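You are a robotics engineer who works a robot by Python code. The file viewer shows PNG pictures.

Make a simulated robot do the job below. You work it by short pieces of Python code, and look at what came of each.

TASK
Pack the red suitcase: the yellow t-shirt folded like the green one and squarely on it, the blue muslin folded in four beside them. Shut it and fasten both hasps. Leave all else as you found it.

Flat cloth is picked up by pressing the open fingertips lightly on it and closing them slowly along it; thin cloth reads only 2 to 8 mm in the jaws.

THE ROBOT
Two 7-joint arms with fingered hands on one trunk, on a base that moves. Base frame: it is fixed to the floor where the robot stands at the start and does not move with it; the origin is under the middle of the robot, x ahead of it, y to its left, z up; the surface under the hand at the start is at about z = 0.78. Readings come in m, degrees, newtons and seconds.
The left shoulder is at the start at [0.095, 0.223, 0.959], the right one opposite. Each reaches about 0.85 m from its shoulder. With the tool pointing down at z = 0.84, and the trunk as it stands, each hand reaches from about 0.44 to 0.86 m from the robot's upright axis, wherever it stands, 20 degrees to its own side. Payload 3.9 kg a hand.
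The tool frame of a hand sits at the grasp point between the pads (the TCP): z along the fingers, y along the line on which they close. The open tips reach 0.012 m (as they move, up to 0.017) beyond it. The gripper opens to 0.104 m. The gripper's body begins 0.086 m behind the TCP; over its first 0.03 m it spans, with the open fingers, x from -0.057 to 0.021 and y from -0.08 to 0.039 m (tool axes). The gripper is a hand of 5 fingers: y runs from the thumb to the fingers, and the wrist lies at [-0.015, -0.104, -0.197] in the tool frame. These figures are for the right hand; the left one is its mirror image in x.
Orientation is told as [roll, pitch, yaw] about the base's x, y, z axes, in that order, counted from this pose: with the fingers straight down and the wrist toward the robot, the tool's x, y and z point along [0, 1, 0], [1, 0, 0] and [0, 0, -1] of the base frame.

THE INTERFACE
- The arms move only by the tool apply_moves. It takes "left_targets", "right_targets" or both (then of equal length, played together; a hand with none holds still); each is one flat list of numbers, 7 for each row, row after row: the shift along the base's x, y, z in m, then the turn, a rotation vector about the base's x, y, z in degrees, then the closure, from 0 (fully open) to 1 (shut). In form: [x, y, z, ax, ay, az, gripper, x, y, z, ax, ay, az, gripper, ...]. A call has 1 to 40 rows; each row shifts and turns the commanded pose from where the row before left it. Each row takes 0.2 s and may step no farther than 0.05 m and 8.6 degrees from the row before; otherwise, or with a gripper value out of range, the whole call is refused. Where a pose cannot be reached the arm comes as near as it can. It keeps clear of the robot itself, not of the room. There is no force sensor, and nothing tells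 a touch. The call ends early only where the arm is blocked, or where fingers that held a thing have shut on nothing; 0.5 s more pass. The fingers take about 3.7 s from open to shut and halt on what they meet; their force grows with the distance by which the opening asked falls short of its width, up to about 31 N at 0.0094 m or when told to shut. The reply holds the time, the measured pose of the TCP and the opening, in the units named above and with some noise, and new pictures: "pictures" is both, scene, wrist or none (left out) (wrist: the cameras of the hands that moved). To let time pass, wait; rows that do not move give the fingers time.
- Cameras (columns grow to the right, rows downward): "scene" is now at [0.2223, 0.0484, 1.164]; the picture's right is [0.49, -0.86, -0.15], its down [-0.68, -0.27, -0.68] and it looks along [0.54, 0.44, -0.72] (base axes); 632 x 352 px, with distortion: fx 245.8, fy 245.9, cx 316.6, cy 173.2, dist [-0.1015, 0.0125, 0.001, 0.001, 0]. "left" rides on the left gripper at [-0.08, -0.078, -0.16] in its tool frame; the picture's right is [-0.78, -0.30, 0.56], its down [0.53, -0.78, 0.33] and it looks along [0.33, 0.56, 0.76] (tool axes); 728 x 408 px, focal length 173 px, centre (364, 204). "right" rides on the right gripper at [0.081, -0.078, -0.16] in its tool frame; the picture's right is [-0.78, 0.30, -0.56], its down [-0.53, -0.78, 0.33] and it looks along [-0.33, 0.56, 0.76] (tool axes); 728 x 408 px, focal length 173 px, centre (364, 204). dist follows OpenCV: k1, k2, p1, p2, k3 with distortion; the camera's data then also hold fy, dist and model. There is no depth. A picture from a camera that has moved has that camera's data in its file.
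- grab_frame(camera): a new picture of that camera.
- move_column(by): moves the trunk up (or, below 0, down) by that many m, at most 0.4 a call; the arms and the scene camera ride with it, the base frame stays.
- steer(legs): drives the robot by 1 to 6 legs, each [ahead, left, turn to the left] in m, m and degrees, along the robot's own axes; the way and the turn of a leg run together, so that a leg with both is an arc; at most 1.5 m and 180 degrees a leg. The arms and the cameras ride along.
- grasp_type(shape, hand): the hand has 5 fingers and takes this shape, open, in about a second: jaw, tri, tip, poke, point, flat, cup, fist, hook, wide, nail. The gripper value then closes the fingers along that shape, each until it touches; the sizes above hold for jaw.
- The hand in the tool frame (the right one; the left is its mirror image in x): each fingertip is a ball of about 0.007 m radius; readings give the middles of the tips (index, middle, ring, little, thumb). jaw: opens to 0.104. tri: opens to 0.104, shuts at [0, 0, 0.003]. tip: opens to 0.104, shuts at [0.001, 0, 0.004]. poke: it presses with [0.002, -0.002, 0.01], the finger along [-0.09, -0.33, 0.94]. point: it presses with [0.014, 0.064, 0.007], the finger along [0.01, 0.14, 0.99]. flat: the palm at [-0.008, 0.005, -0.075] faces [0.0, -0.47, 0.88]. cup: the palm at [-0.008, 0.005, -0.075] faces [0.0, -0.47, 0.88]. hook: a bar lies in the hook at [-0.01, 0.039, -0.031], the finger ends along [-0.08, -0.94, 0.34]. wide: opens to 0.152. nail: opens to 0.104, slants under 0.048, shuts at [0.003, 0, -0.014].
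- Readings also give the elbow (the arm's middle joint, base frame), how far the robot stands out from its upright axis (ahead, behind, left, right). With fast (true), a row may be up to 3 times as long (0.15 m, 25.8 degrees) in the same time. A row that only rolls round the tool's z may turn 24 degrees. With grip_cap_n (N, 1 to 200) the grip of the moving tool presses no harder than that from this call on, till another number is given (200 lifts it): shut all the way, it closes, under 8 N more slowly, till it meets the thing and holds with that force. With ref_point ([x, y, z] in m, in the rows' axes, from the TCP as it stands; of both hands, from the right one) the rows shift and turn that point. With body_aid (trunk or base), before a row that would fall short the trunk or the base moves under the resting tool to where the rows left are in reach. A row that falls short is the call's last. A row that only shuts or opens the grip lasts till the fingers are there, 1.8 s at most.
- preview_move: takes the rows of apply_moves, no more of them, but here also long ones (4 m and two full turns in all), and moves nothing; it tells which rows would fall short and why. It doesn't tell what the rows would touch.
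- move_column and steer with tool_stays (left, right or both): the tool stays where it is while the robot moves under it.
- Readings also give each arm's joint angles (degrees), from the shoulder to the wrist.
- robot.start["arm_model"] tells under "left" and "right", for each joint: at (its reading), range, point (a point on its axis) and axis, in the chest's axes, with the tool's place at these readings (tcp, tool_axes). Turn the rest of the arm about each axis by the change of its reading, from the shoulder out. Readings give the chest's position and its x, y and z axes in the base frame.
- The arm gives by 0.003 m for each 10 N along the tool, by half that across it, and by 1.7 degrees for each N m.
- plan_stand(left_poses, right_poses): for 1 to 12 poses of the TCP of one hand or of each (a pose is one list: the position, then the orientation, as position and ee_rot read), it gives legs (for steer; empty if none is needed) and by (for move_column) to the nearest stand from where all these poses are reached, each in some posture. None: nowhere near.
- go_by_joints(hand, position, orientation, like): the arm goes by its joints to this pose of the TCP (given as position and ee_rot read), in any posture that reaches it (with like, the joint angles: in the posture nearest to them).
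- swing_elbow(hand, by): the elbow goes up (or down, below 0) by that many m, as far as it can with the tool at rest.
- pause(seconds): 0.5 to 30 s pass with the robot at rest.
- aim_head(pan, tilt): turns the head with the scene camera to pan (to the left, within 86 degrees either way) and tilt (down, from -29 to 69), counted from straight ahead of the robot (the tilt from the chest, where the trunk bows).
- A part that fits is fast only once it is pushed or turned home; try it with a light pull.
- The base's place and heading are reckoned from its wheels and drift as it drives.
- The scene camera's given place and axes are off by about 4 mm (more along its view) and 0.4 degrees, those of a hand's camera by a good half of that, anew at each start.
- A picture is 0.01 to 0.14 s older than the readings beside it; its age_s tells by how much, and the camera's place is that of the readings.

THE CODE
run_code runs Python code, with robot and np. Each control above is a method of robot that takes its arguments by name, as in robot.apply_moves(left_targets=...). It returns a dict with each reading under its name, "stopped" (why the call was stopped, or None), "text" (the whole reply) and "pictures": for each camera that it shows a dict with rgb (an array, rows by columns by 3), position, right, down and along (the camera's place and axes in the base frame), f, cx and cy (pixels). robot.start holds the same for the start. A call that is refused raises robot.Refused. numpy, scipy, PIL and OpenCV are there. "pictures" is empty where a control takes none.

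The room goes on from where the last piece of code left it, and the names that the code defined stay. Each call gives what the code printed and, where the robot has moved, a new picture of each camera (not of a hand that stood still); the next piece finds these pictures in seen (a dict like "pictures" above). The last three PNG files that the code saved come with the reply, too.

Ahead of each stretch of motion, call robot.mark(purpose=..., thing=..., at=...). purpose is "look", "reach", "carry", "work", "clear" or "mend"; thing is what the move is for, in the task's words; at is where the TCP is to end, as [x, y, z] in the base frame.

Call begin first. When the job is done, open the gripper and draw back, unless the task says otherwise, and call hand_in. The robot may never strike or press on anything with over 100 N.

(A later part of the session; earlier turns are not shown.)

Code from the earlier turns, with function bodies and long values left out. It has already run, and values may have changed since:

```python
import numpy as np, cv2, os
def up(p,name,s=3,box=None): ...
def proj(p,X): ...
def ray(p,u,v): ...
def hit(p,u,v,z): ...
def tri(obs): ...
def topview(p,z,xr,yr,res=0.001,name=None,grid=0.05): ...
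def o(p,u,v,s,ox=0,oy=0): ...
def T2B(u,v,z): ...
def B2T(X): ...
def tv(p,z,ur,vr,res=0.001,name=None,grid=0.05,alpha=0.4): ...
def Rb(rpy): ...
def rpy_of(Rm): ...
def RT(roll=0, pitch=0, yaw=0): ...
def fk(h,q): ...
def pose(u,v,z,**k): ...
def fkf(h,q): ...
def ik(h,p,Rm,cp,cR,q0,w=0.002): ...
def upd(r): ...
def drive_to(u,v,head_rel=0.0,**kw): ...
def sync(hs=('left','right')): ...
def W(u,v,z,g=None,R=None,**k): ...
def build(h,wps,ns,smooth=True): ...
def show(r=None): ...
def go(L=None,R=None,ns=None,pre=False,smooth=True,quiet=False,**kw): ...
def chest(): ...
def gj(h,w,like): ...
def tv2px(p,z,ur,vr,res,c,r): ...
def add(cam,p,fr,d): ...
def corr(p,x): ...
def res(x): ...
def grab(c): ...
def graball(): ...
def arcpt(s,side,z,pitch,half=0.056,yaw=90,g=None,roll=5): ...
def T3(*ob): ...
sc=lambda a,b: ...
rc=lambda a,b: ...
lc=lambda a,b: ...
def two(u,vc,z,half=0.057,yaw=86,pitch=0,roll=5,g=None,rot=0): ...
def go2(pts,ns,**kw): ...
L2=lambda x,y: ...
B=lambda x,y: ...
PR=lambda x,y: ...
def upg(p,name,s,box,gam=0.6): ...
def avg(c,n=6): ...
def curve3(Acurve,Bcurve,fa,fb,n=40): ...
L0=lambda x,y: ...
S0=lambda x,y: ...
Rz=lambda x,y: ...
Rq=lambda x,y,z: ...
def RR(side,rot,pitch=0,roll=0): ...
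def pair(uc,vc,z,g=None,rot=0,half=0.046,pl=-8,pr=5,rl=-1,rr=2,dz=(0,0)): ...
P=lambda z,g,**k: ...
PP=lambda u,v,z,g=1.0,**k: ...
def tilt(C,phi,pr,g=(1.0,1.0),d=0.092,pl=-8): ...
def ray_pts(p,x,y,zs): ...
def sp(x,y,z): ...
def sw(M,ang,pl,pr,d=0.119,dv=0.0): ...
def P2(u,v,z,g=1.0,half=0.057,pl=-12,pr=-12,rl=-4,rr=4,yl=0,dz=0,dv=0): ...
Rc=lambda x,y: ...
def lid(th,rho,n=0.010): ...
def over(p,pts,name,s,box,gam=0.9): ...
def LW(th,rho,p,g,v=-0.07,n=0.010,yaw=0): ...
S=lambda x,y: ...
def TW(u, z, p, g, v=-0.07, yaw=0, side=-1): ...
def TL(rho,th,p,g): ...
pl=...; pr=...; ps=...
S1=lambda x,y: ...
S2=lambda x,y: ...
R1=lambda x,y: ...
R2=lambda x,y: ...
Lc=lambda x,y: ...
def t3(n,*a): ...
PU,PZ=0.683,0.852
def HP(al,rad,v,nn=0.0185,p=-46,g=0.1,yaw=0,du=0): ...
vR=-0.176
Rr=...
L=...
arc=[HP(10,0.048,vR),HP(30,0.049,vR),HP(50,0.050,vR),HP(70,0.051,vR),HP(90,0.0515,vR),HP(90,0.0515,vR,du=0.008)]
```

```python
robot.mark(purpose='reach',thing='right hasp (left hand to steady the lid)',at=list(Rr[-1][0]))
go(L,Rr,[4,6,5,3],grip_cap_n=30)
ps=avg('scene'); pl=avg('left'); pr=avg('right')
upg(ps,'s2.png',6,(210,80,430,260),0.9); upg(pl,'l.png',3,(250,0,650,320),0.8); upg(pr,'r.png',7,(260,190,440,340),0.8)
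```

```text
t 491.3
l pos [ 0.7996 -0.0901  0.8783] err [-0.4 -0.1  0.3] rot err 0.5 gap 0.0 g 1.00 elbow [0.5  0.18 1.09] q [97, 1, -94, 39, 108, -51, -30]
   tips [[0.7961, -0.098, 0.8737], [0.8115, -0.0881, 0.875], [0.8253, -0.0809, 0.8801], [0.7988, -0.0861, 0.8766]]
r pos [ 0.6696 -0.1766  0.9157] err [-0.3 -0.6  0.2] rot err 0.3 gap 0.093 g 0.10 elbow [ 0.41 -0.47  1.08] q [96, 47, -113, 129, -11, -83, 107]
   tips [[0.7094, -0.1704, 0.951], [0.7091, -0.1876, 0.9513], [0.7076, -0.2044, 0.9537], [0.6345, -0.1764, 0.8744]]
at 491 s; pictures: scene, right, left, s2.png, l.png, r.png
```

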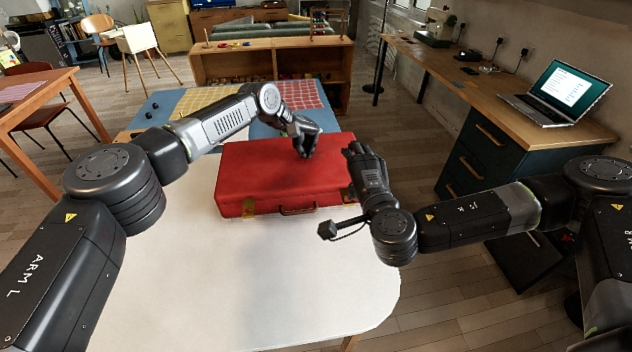

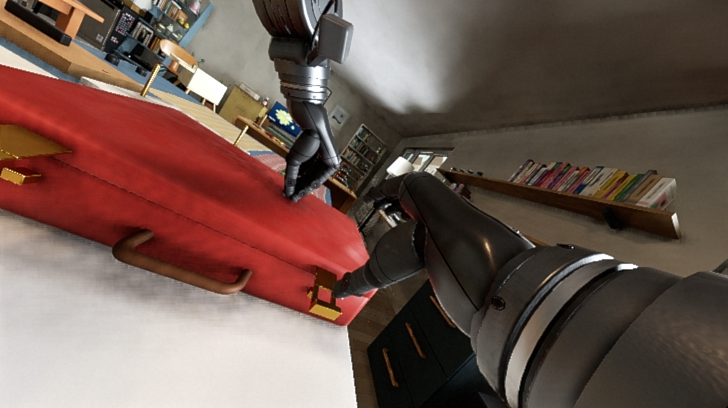

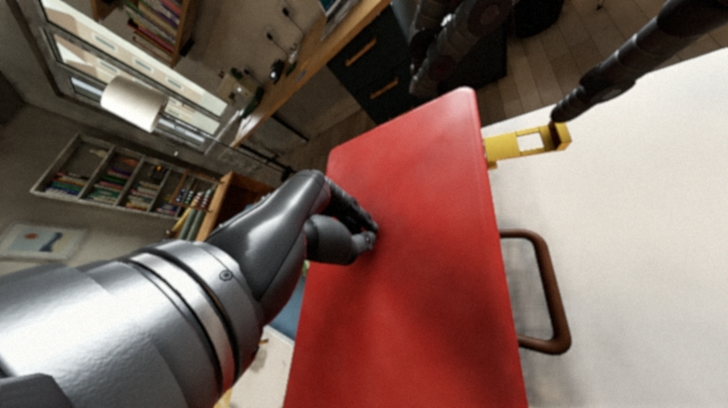

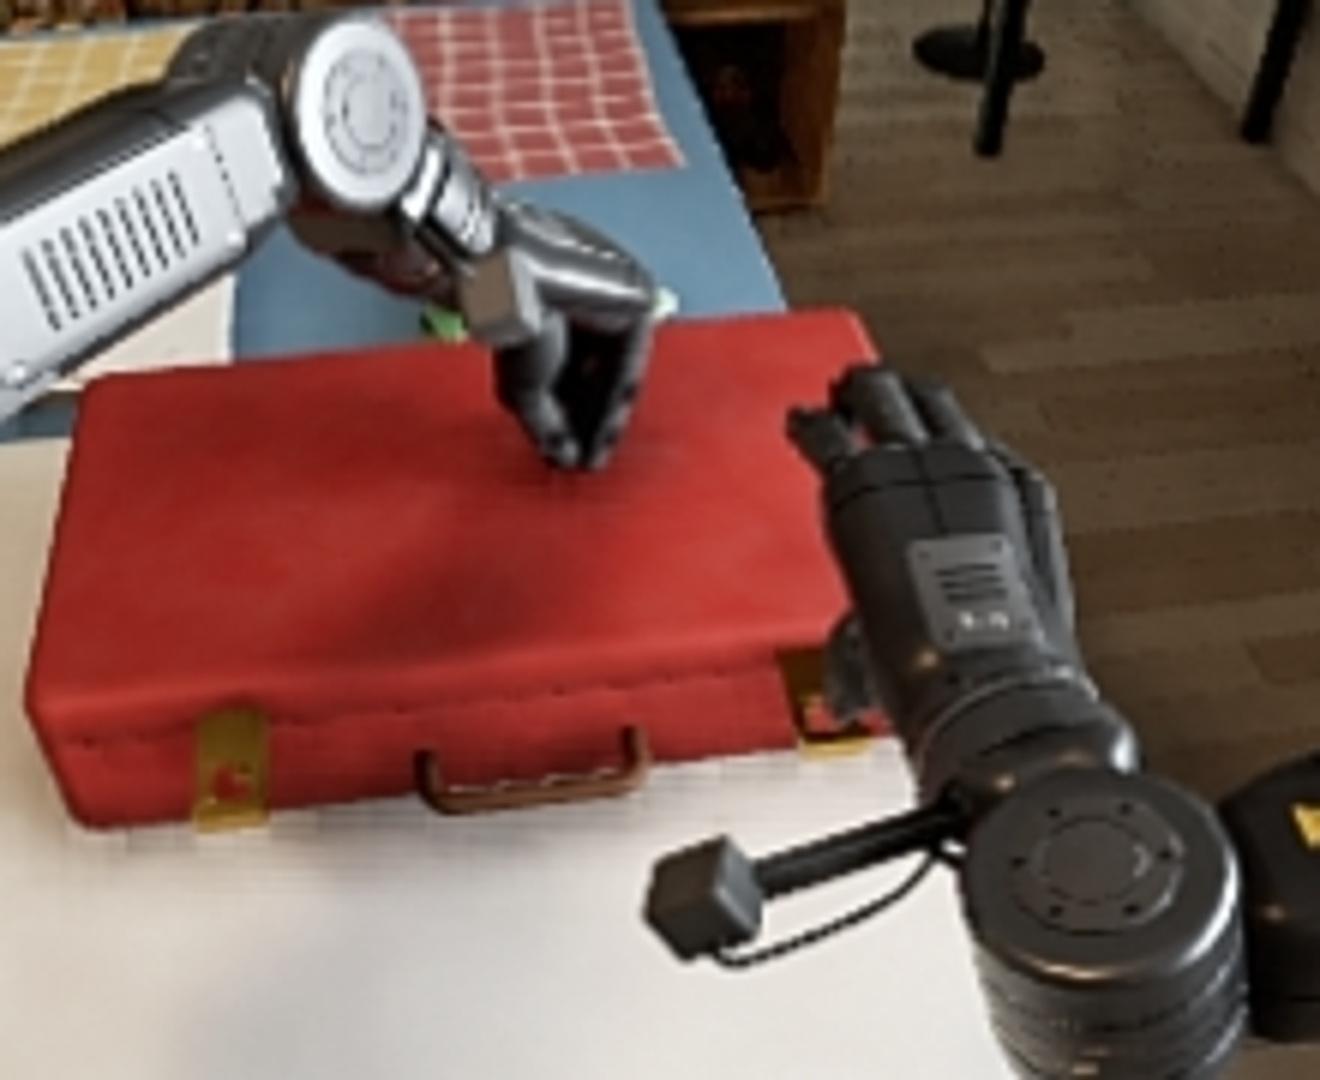

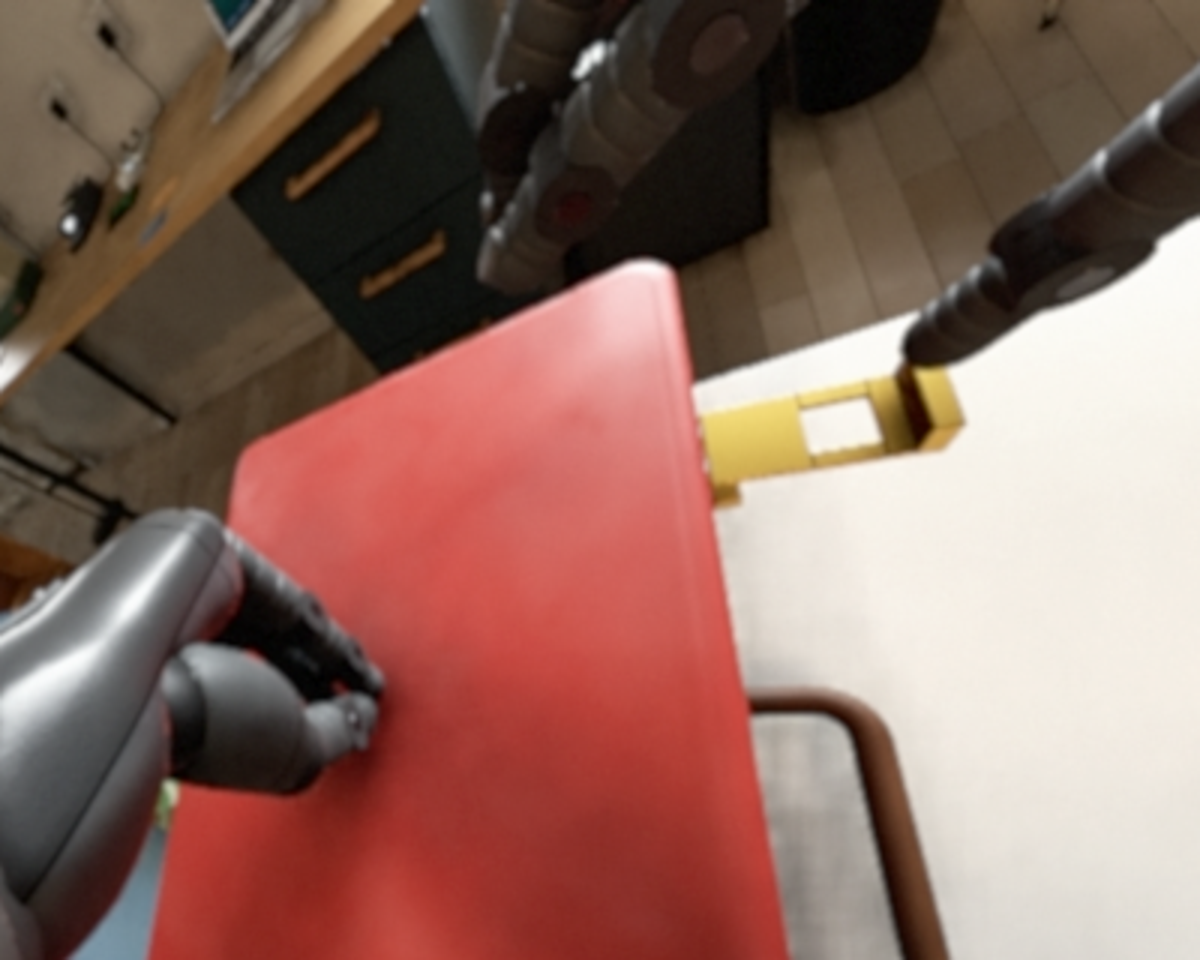

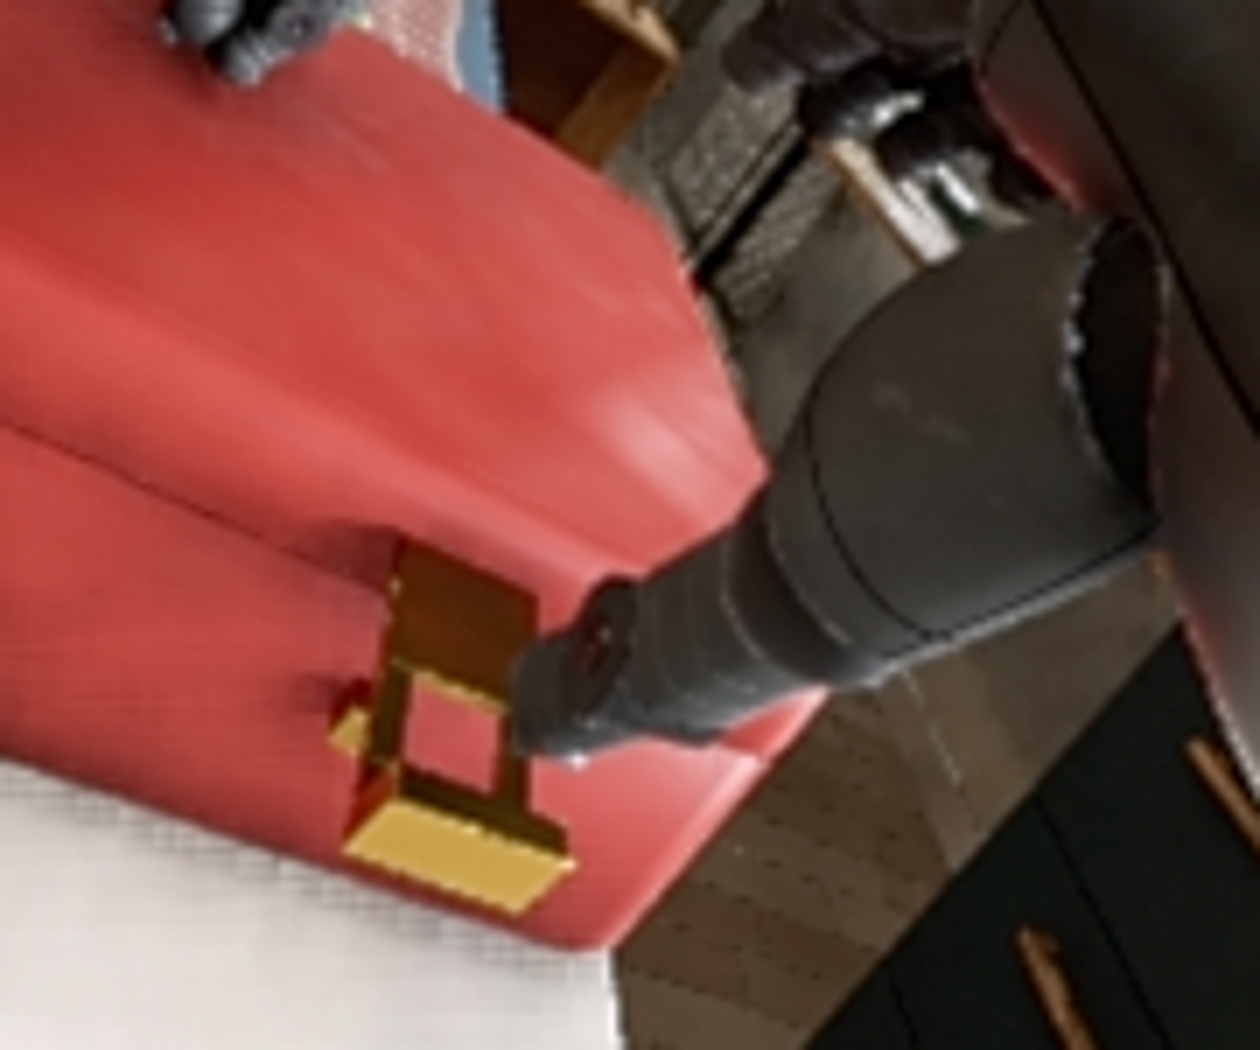

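```python
Lc=lambda x,y:o(pl,x,y,3,250,0); Rc=lambda x,y:o(pr,x,y,7,260,190)
t3('lip top-end left',Lc(965,422),Rc(395,797))
t3('lip top-end right',Lc(945,365),Rc(573,865))
t3('lip bottom left',Lc(946,447),Rc(345,848))
t3('pivot left',Lc(712,485),Rc(400,538))
t3('slot top left',Lc(813,455),Rc(412,680))
t3('slot bot left',Lc(885,443),Rc(403,755))
t3('staple front-left',Lc(741,502),Rc(333,728))
t3('thumb',Lc(930,340),Rc(550,705))
print('lid top edge', [B2T(hit(pl,*o(pl,x,y,3,250,0)[1:],0.862)).round(4) for x,y in [(690,380),(748,700)]])
B0=(ps,pl,pr)
```

```text
lip top-end left [ 0.63  -0.164  0.854] [1.5, 1.3]
lip top-end right [ 0.629 -0.188  0.853] [6.4, 5.3]
lip bottom left [ 0.632 -0.164  0.843] [1.1, 1.0]
pivot left [ 0.684 -0.163  0.852] [1.1, 0.9]
slot top left [ 0.659 -0.169  0.848] [1.8, 1.5]
slot bot left [ 0.644 -0.167  0.848] [2.2, 2.0]
staple front-left [ 0.676 -0.172  0.82 ] [0.6, 0.6]
thumb [ 0.636 -0.178  0.871] [0.1, 0.1]
lid top edge [array([ 0.6854, -0.1968,  0.862 ]), array([ 0.6829, -0.0907,  0.862 ])]
at 491 s; pictures: none, as the robot has not moved
```

```python
robot.mark(purpose='work',thing='right hasp: fasten it',at=list(HP(90,0.0515,vR)[0]))
Lp=lambda z,u=0.80,v=-0.09:W(u,v,z,1.0,yaw=-62,pitch=-3)
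go([Lp(0.872),Lp(0.868),Lp(0.867),Lp(0.867)],[HP(10,0.049,vR,nn=0.0175),HP(30,0.0495,vR,nn=0.0175),HP(52,0.050,vR,nn=0.0175),HP(74,0.0505,vR,nn=0.0175)],[2,3,3,4],grip_cap_n=30)
ps=avg('scene'); pl=avg('left'); pr=avg('right')
upg(ps,'s2.png',6,(210,80,430,260),0.9); upg(pl,'l.png',7,(440,60,620,220),0.8); upg(pr,'r.png',9,(290,200,420,320),0.8)
```

```text
t 494.9
l pos [ 0.8006 -0.0915  0.8766] err [ 0.6 -1.5  9.6] rot err 0.6 gap 0.0 g 1.00 elbow [0.5  0.18 1.08] q [96, 0, -93, 37, 109, -52, -31]
   tips [[0.7963, -0.0974, 0.8726], [0.8125, -0.0895, 0.8732], [0.8264, -0.0822, 0.8782], [0.7989, -0.086, 0.8749]]
r pos [ 0.6883 -0.1768  0.8495] err [ 0.1 -0.8 -0.3] rot err 0.2 gap 0.0943 g 0.10 elbow [ 0.42 -0.46  1.04] q [89, 43, -117, 119, -19, -80, 114]
   tips [[0.7282, -0.1705, 0.8848], [0.7279, -0.1877, 0.885], [0.7265, -0.2045, 0.8874], [0.6517, -0.1773, 0.8078]]
at 495 s; pictures: scene, right, s2.png, l.png, r.png
```

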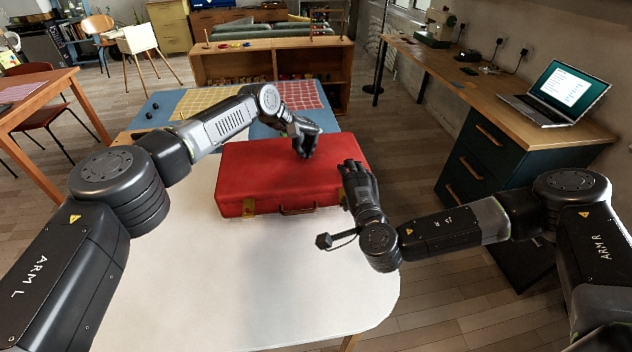

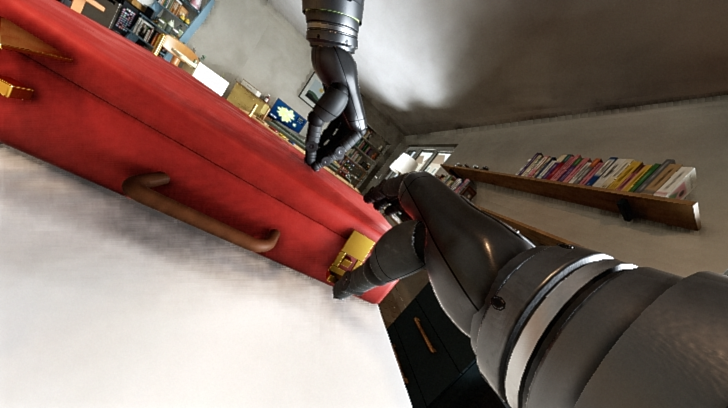

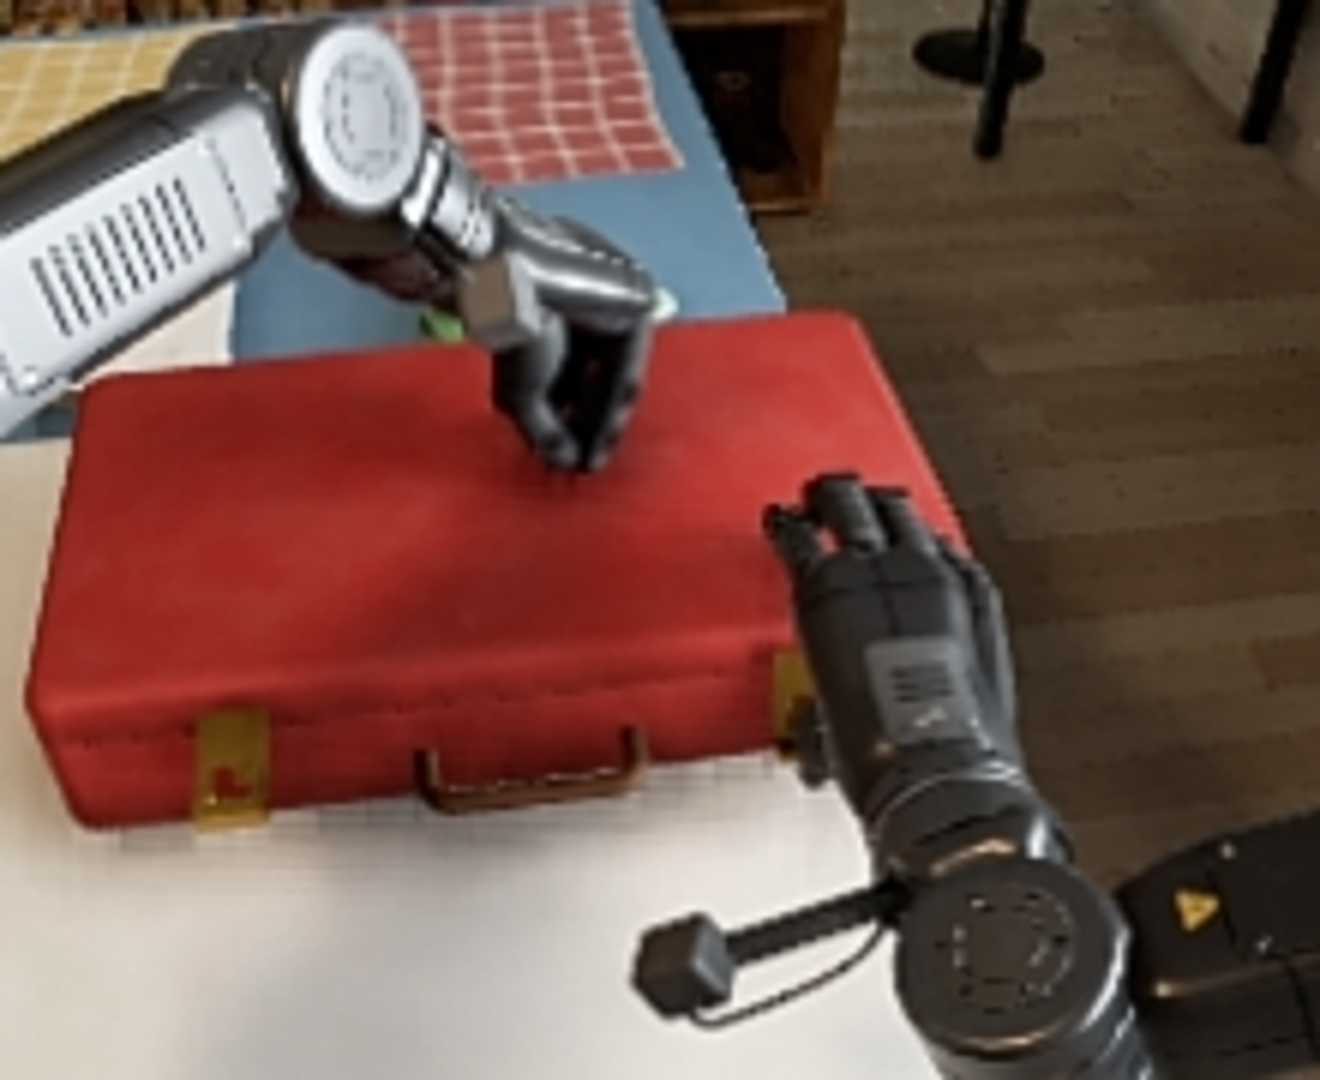

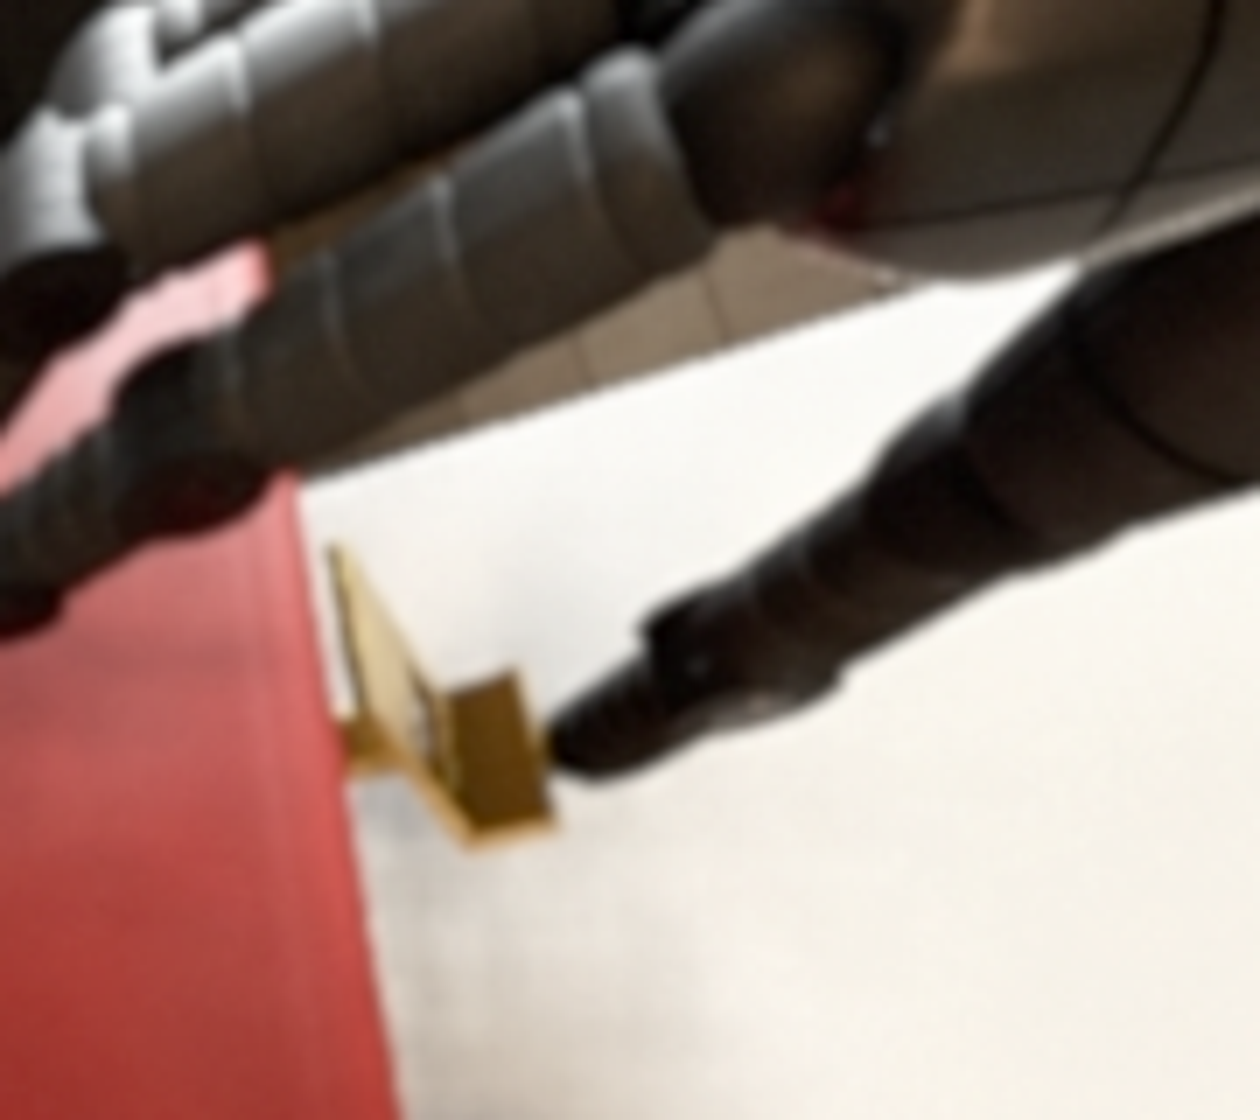

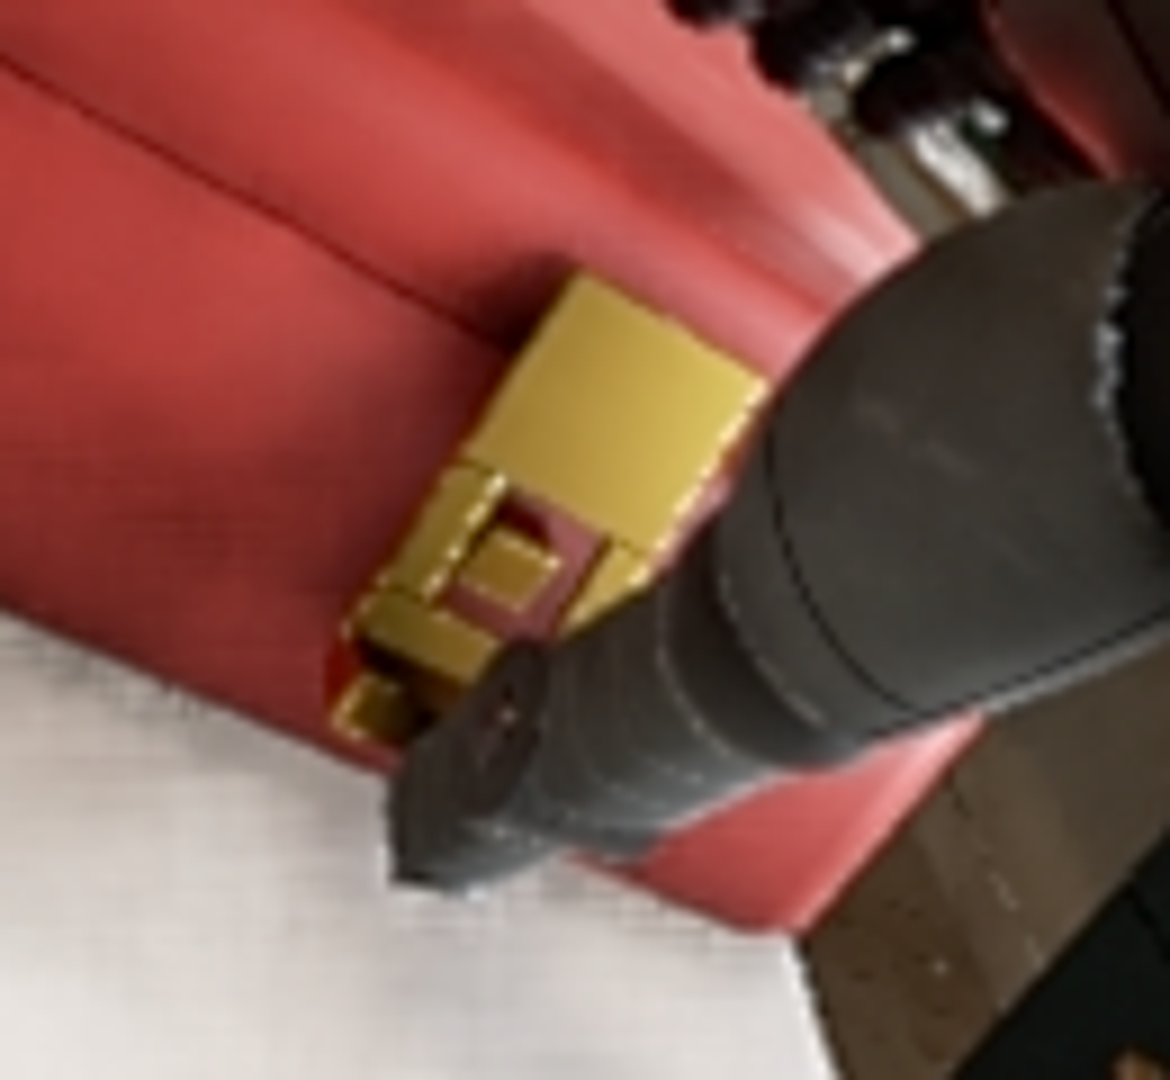

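```python
Lc=lambda x,y:o(pl,x,y,7,440,60); Rc=lambda x,y:o(pr,x,y,9,290,200)
t3('lip out top left',Lc(556,822),Rc(368,672))
t3('lip out bot left',Lc(560,830),Rc(335,722))
t3('pivot right',Lc(338,545),Rc(768,378))
t3('pivot left',Lc(378,720),Rc(583,272))
t3('lip root top left',Lc(470,832),Rc(355,633))
B1=(ps,pl,pr)
```

```text
lip out top left [ 0.66  -0.163  0.812] [1.5, 1.7]
lip out bot left [ 0.66  -0.163  0.806] [0.9, 1.0]
pivot right [ 0.681 -0.19   0.855] [1.9, 1.6]
pivot left [ 0.68  -0.162  0.855] [2.4, 2.1]
lip root top left [ 0.67  -0.164  0.809] [0.8, 0.9]
at 495 s; pictures: none, as the robot has not moved
```

```python
T_=lambda u,z,v=vR:TW(u,z,-46,0.1,v=v)
go(None,[T_(0.658,0.805),T_(0.6655,0.8035)],[3,4],grip_cap_n=30)
def lookh():
    global ps,pl,pr
    ps=avg('scene'); pl=avg('left'); pr=avg('right')
    upg(ps,'s2.png',6,(210,80,430,260),0.9); upg(pl,'l.png',7,(440,60,620,220),0.8); upg(pr,'r.png',9,(290,200,420,320),0.8)
lookh()
```

```text
t 496.9
l pos [ 0.8006 -0.0914  0.8767] err [ 0.6 -1.4  9.7] rot err 0.6 gap 0.0 g 1.00 elbow [0.5  0.18 1.08] q [96, 0, -93, 37, 109, -52, -31]
   tips [[0.7962, -0.0973, 0.8727], [0.8124, -0.0894, 0.8734], [0.8263, -0.0821, 0.8783], [0.7992, -0.0867, 0.8757]]
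r pos [ 0.7008 -0.1764  0.8454] err [-0.6 -0.4  0.4] rot err 0.2 gap 0.093 g 0.10 elbow [ 0.42 -0.45  1.04] q [88, 42, -116, 116, -19, -78, 114]
   tips [[0.7408, -0.1702, 0.8806], [0.7404, -0.1874, 0.8809], [0.739, -0.2042, 0.8832], [0.6638, -0.1757, 0.8027]]
at 497 s; pictures: scene, right, s2.png, l.png, r.png
```

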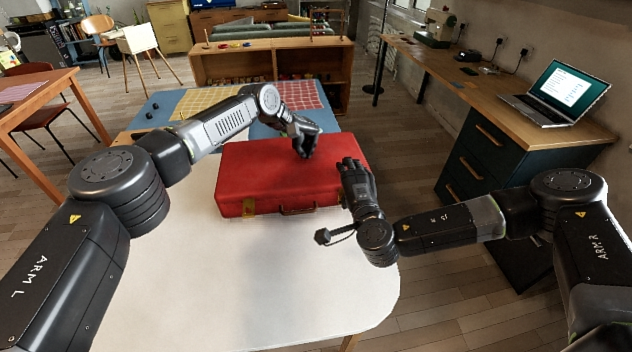

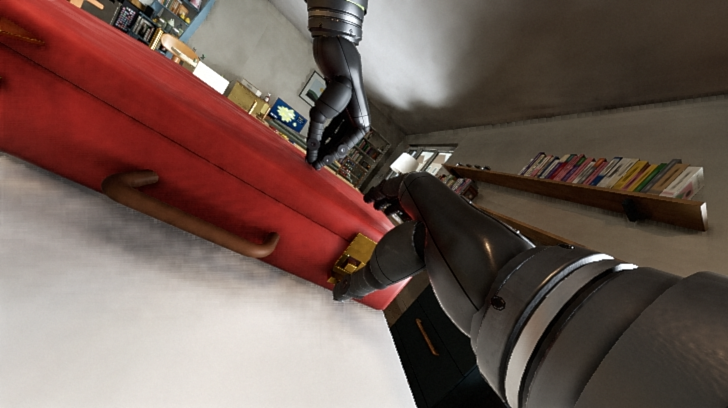

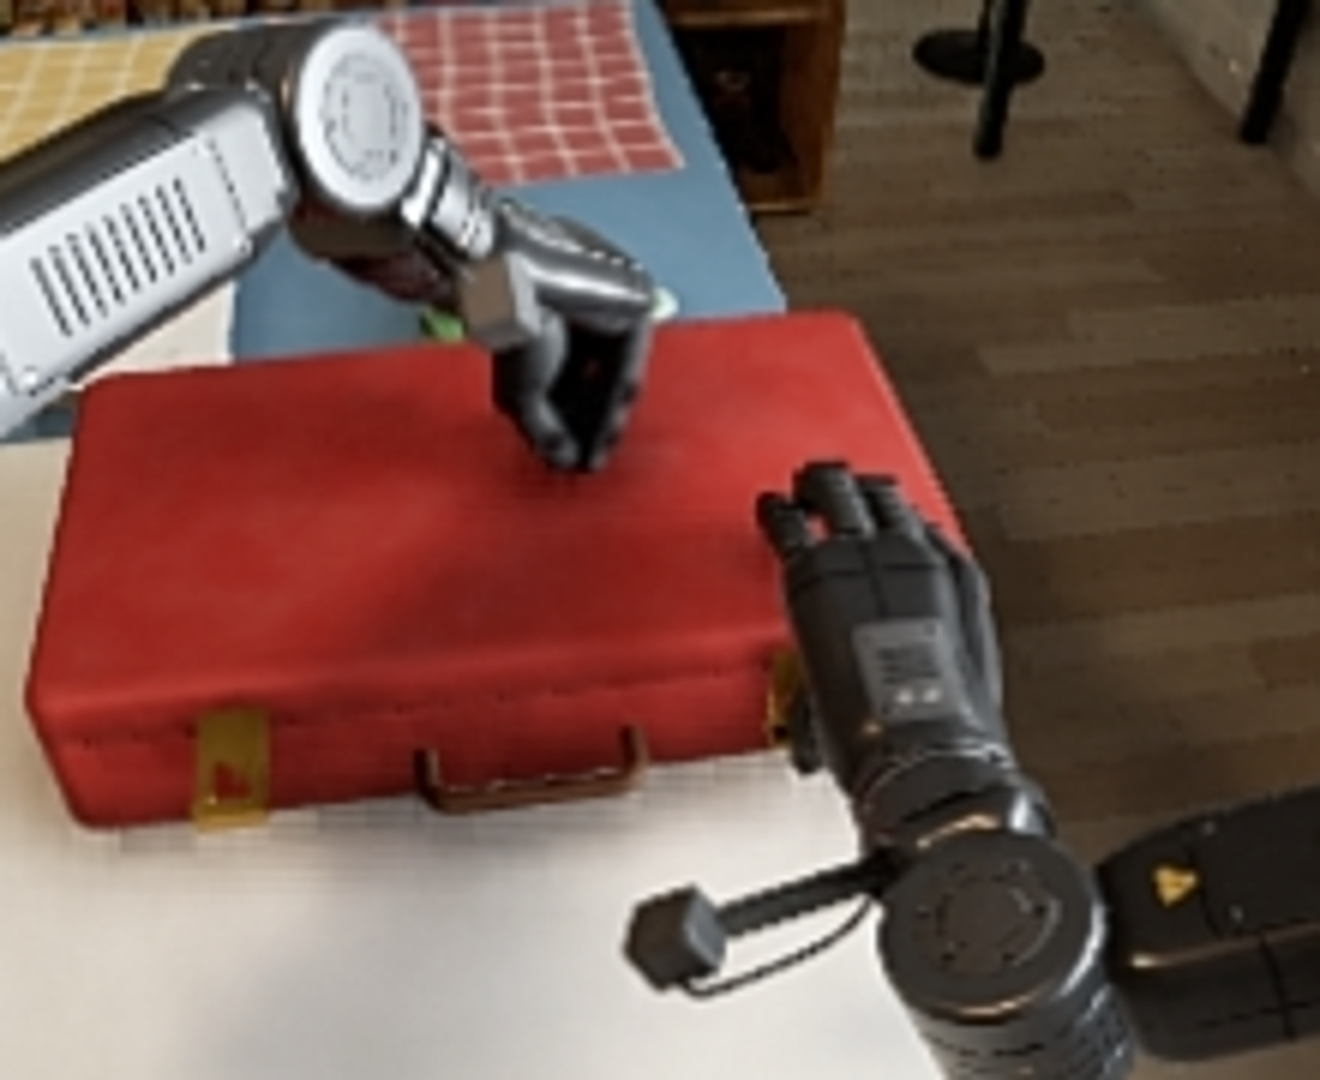

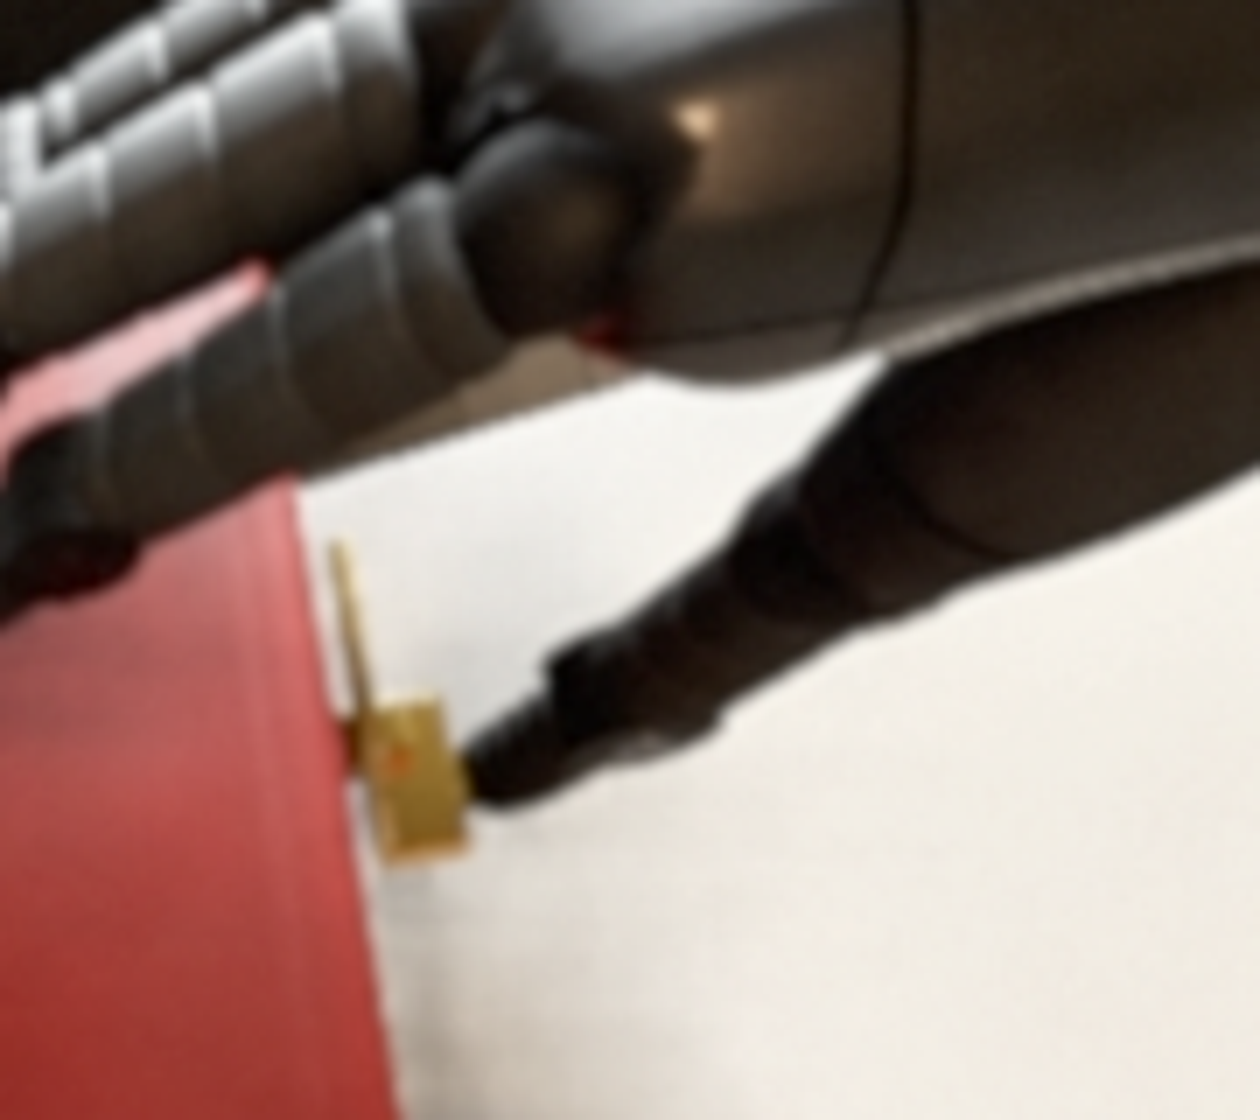

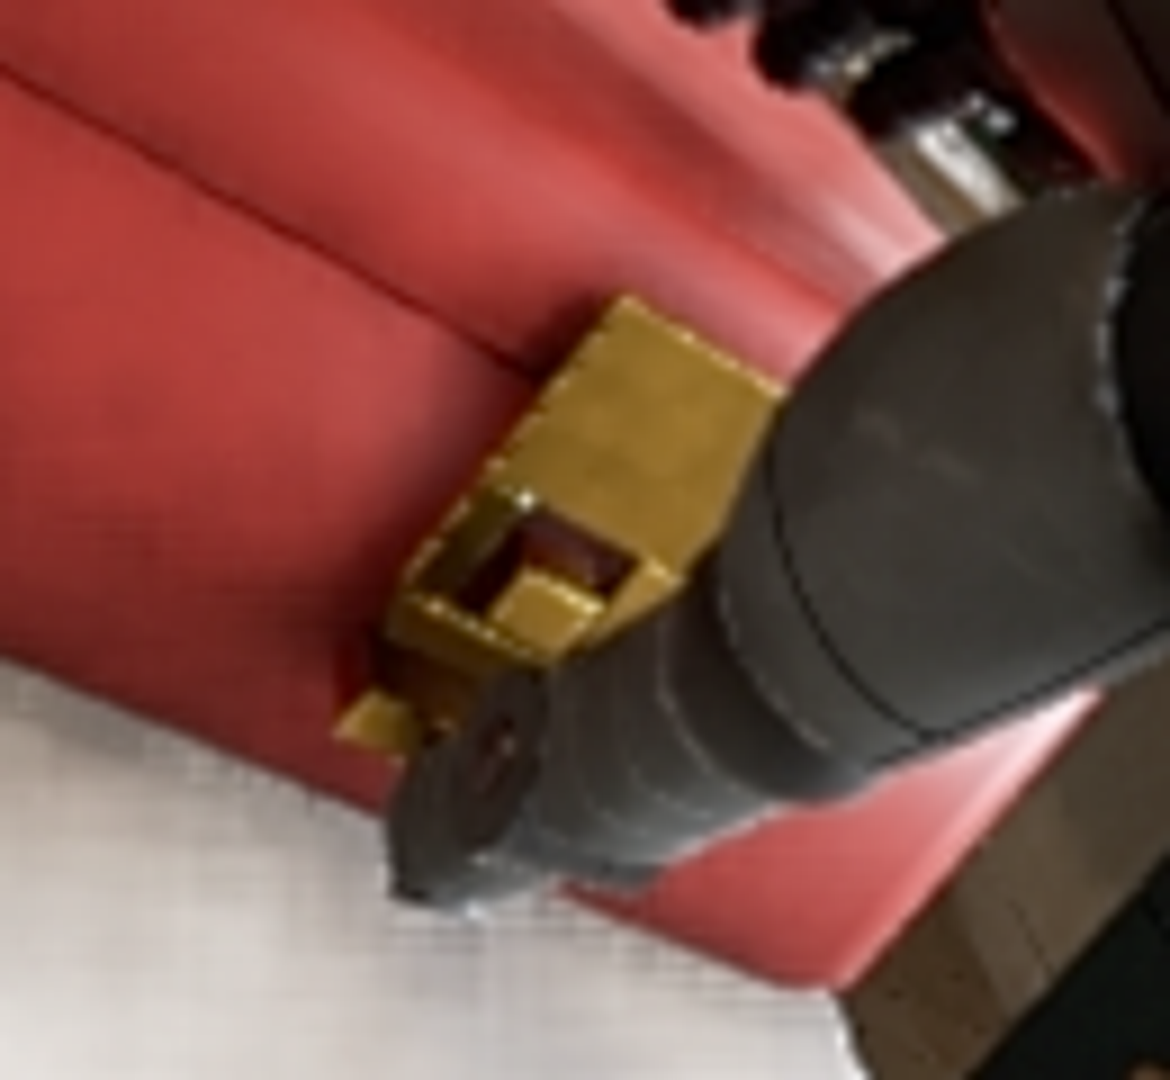

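```python
show()
lookh()
```

```text
l pos [ 0.8006 -0.0914  0.8767] err [ 0.6 -1.4  9.7] rot err 0.6 gap 0.0 g 1.00 elbow [0.5  0.18 1.08] q [96, 0, -93, 37, 109, -52, -31]
   tips [[0.7962, -0.0973, 0.8727], [0.8124, -0.0894, 0.8734], [0.8263, -0.0821, 0.8783], [0.7992, -0.0867, 0.8757]]
r pos [ 0.7008 -0.1764  0.8454] err [-0.6 -0.4  0.4] rot err 0.2 gap 0.093 g 0.10 elbow [ 0.42 -0.45  1.04] q [88, 42, -116, 116, -19, -78, 114]
   tips [[0.7408, -0.1702, 0.8806], [0.7404, -0.1874, 0.8809], [0.739, -0.2042, 0.8832], [0.6638, -0.1757, 0.8027]]
at 497 s; pictures: s2.png, l.png, r.png
```

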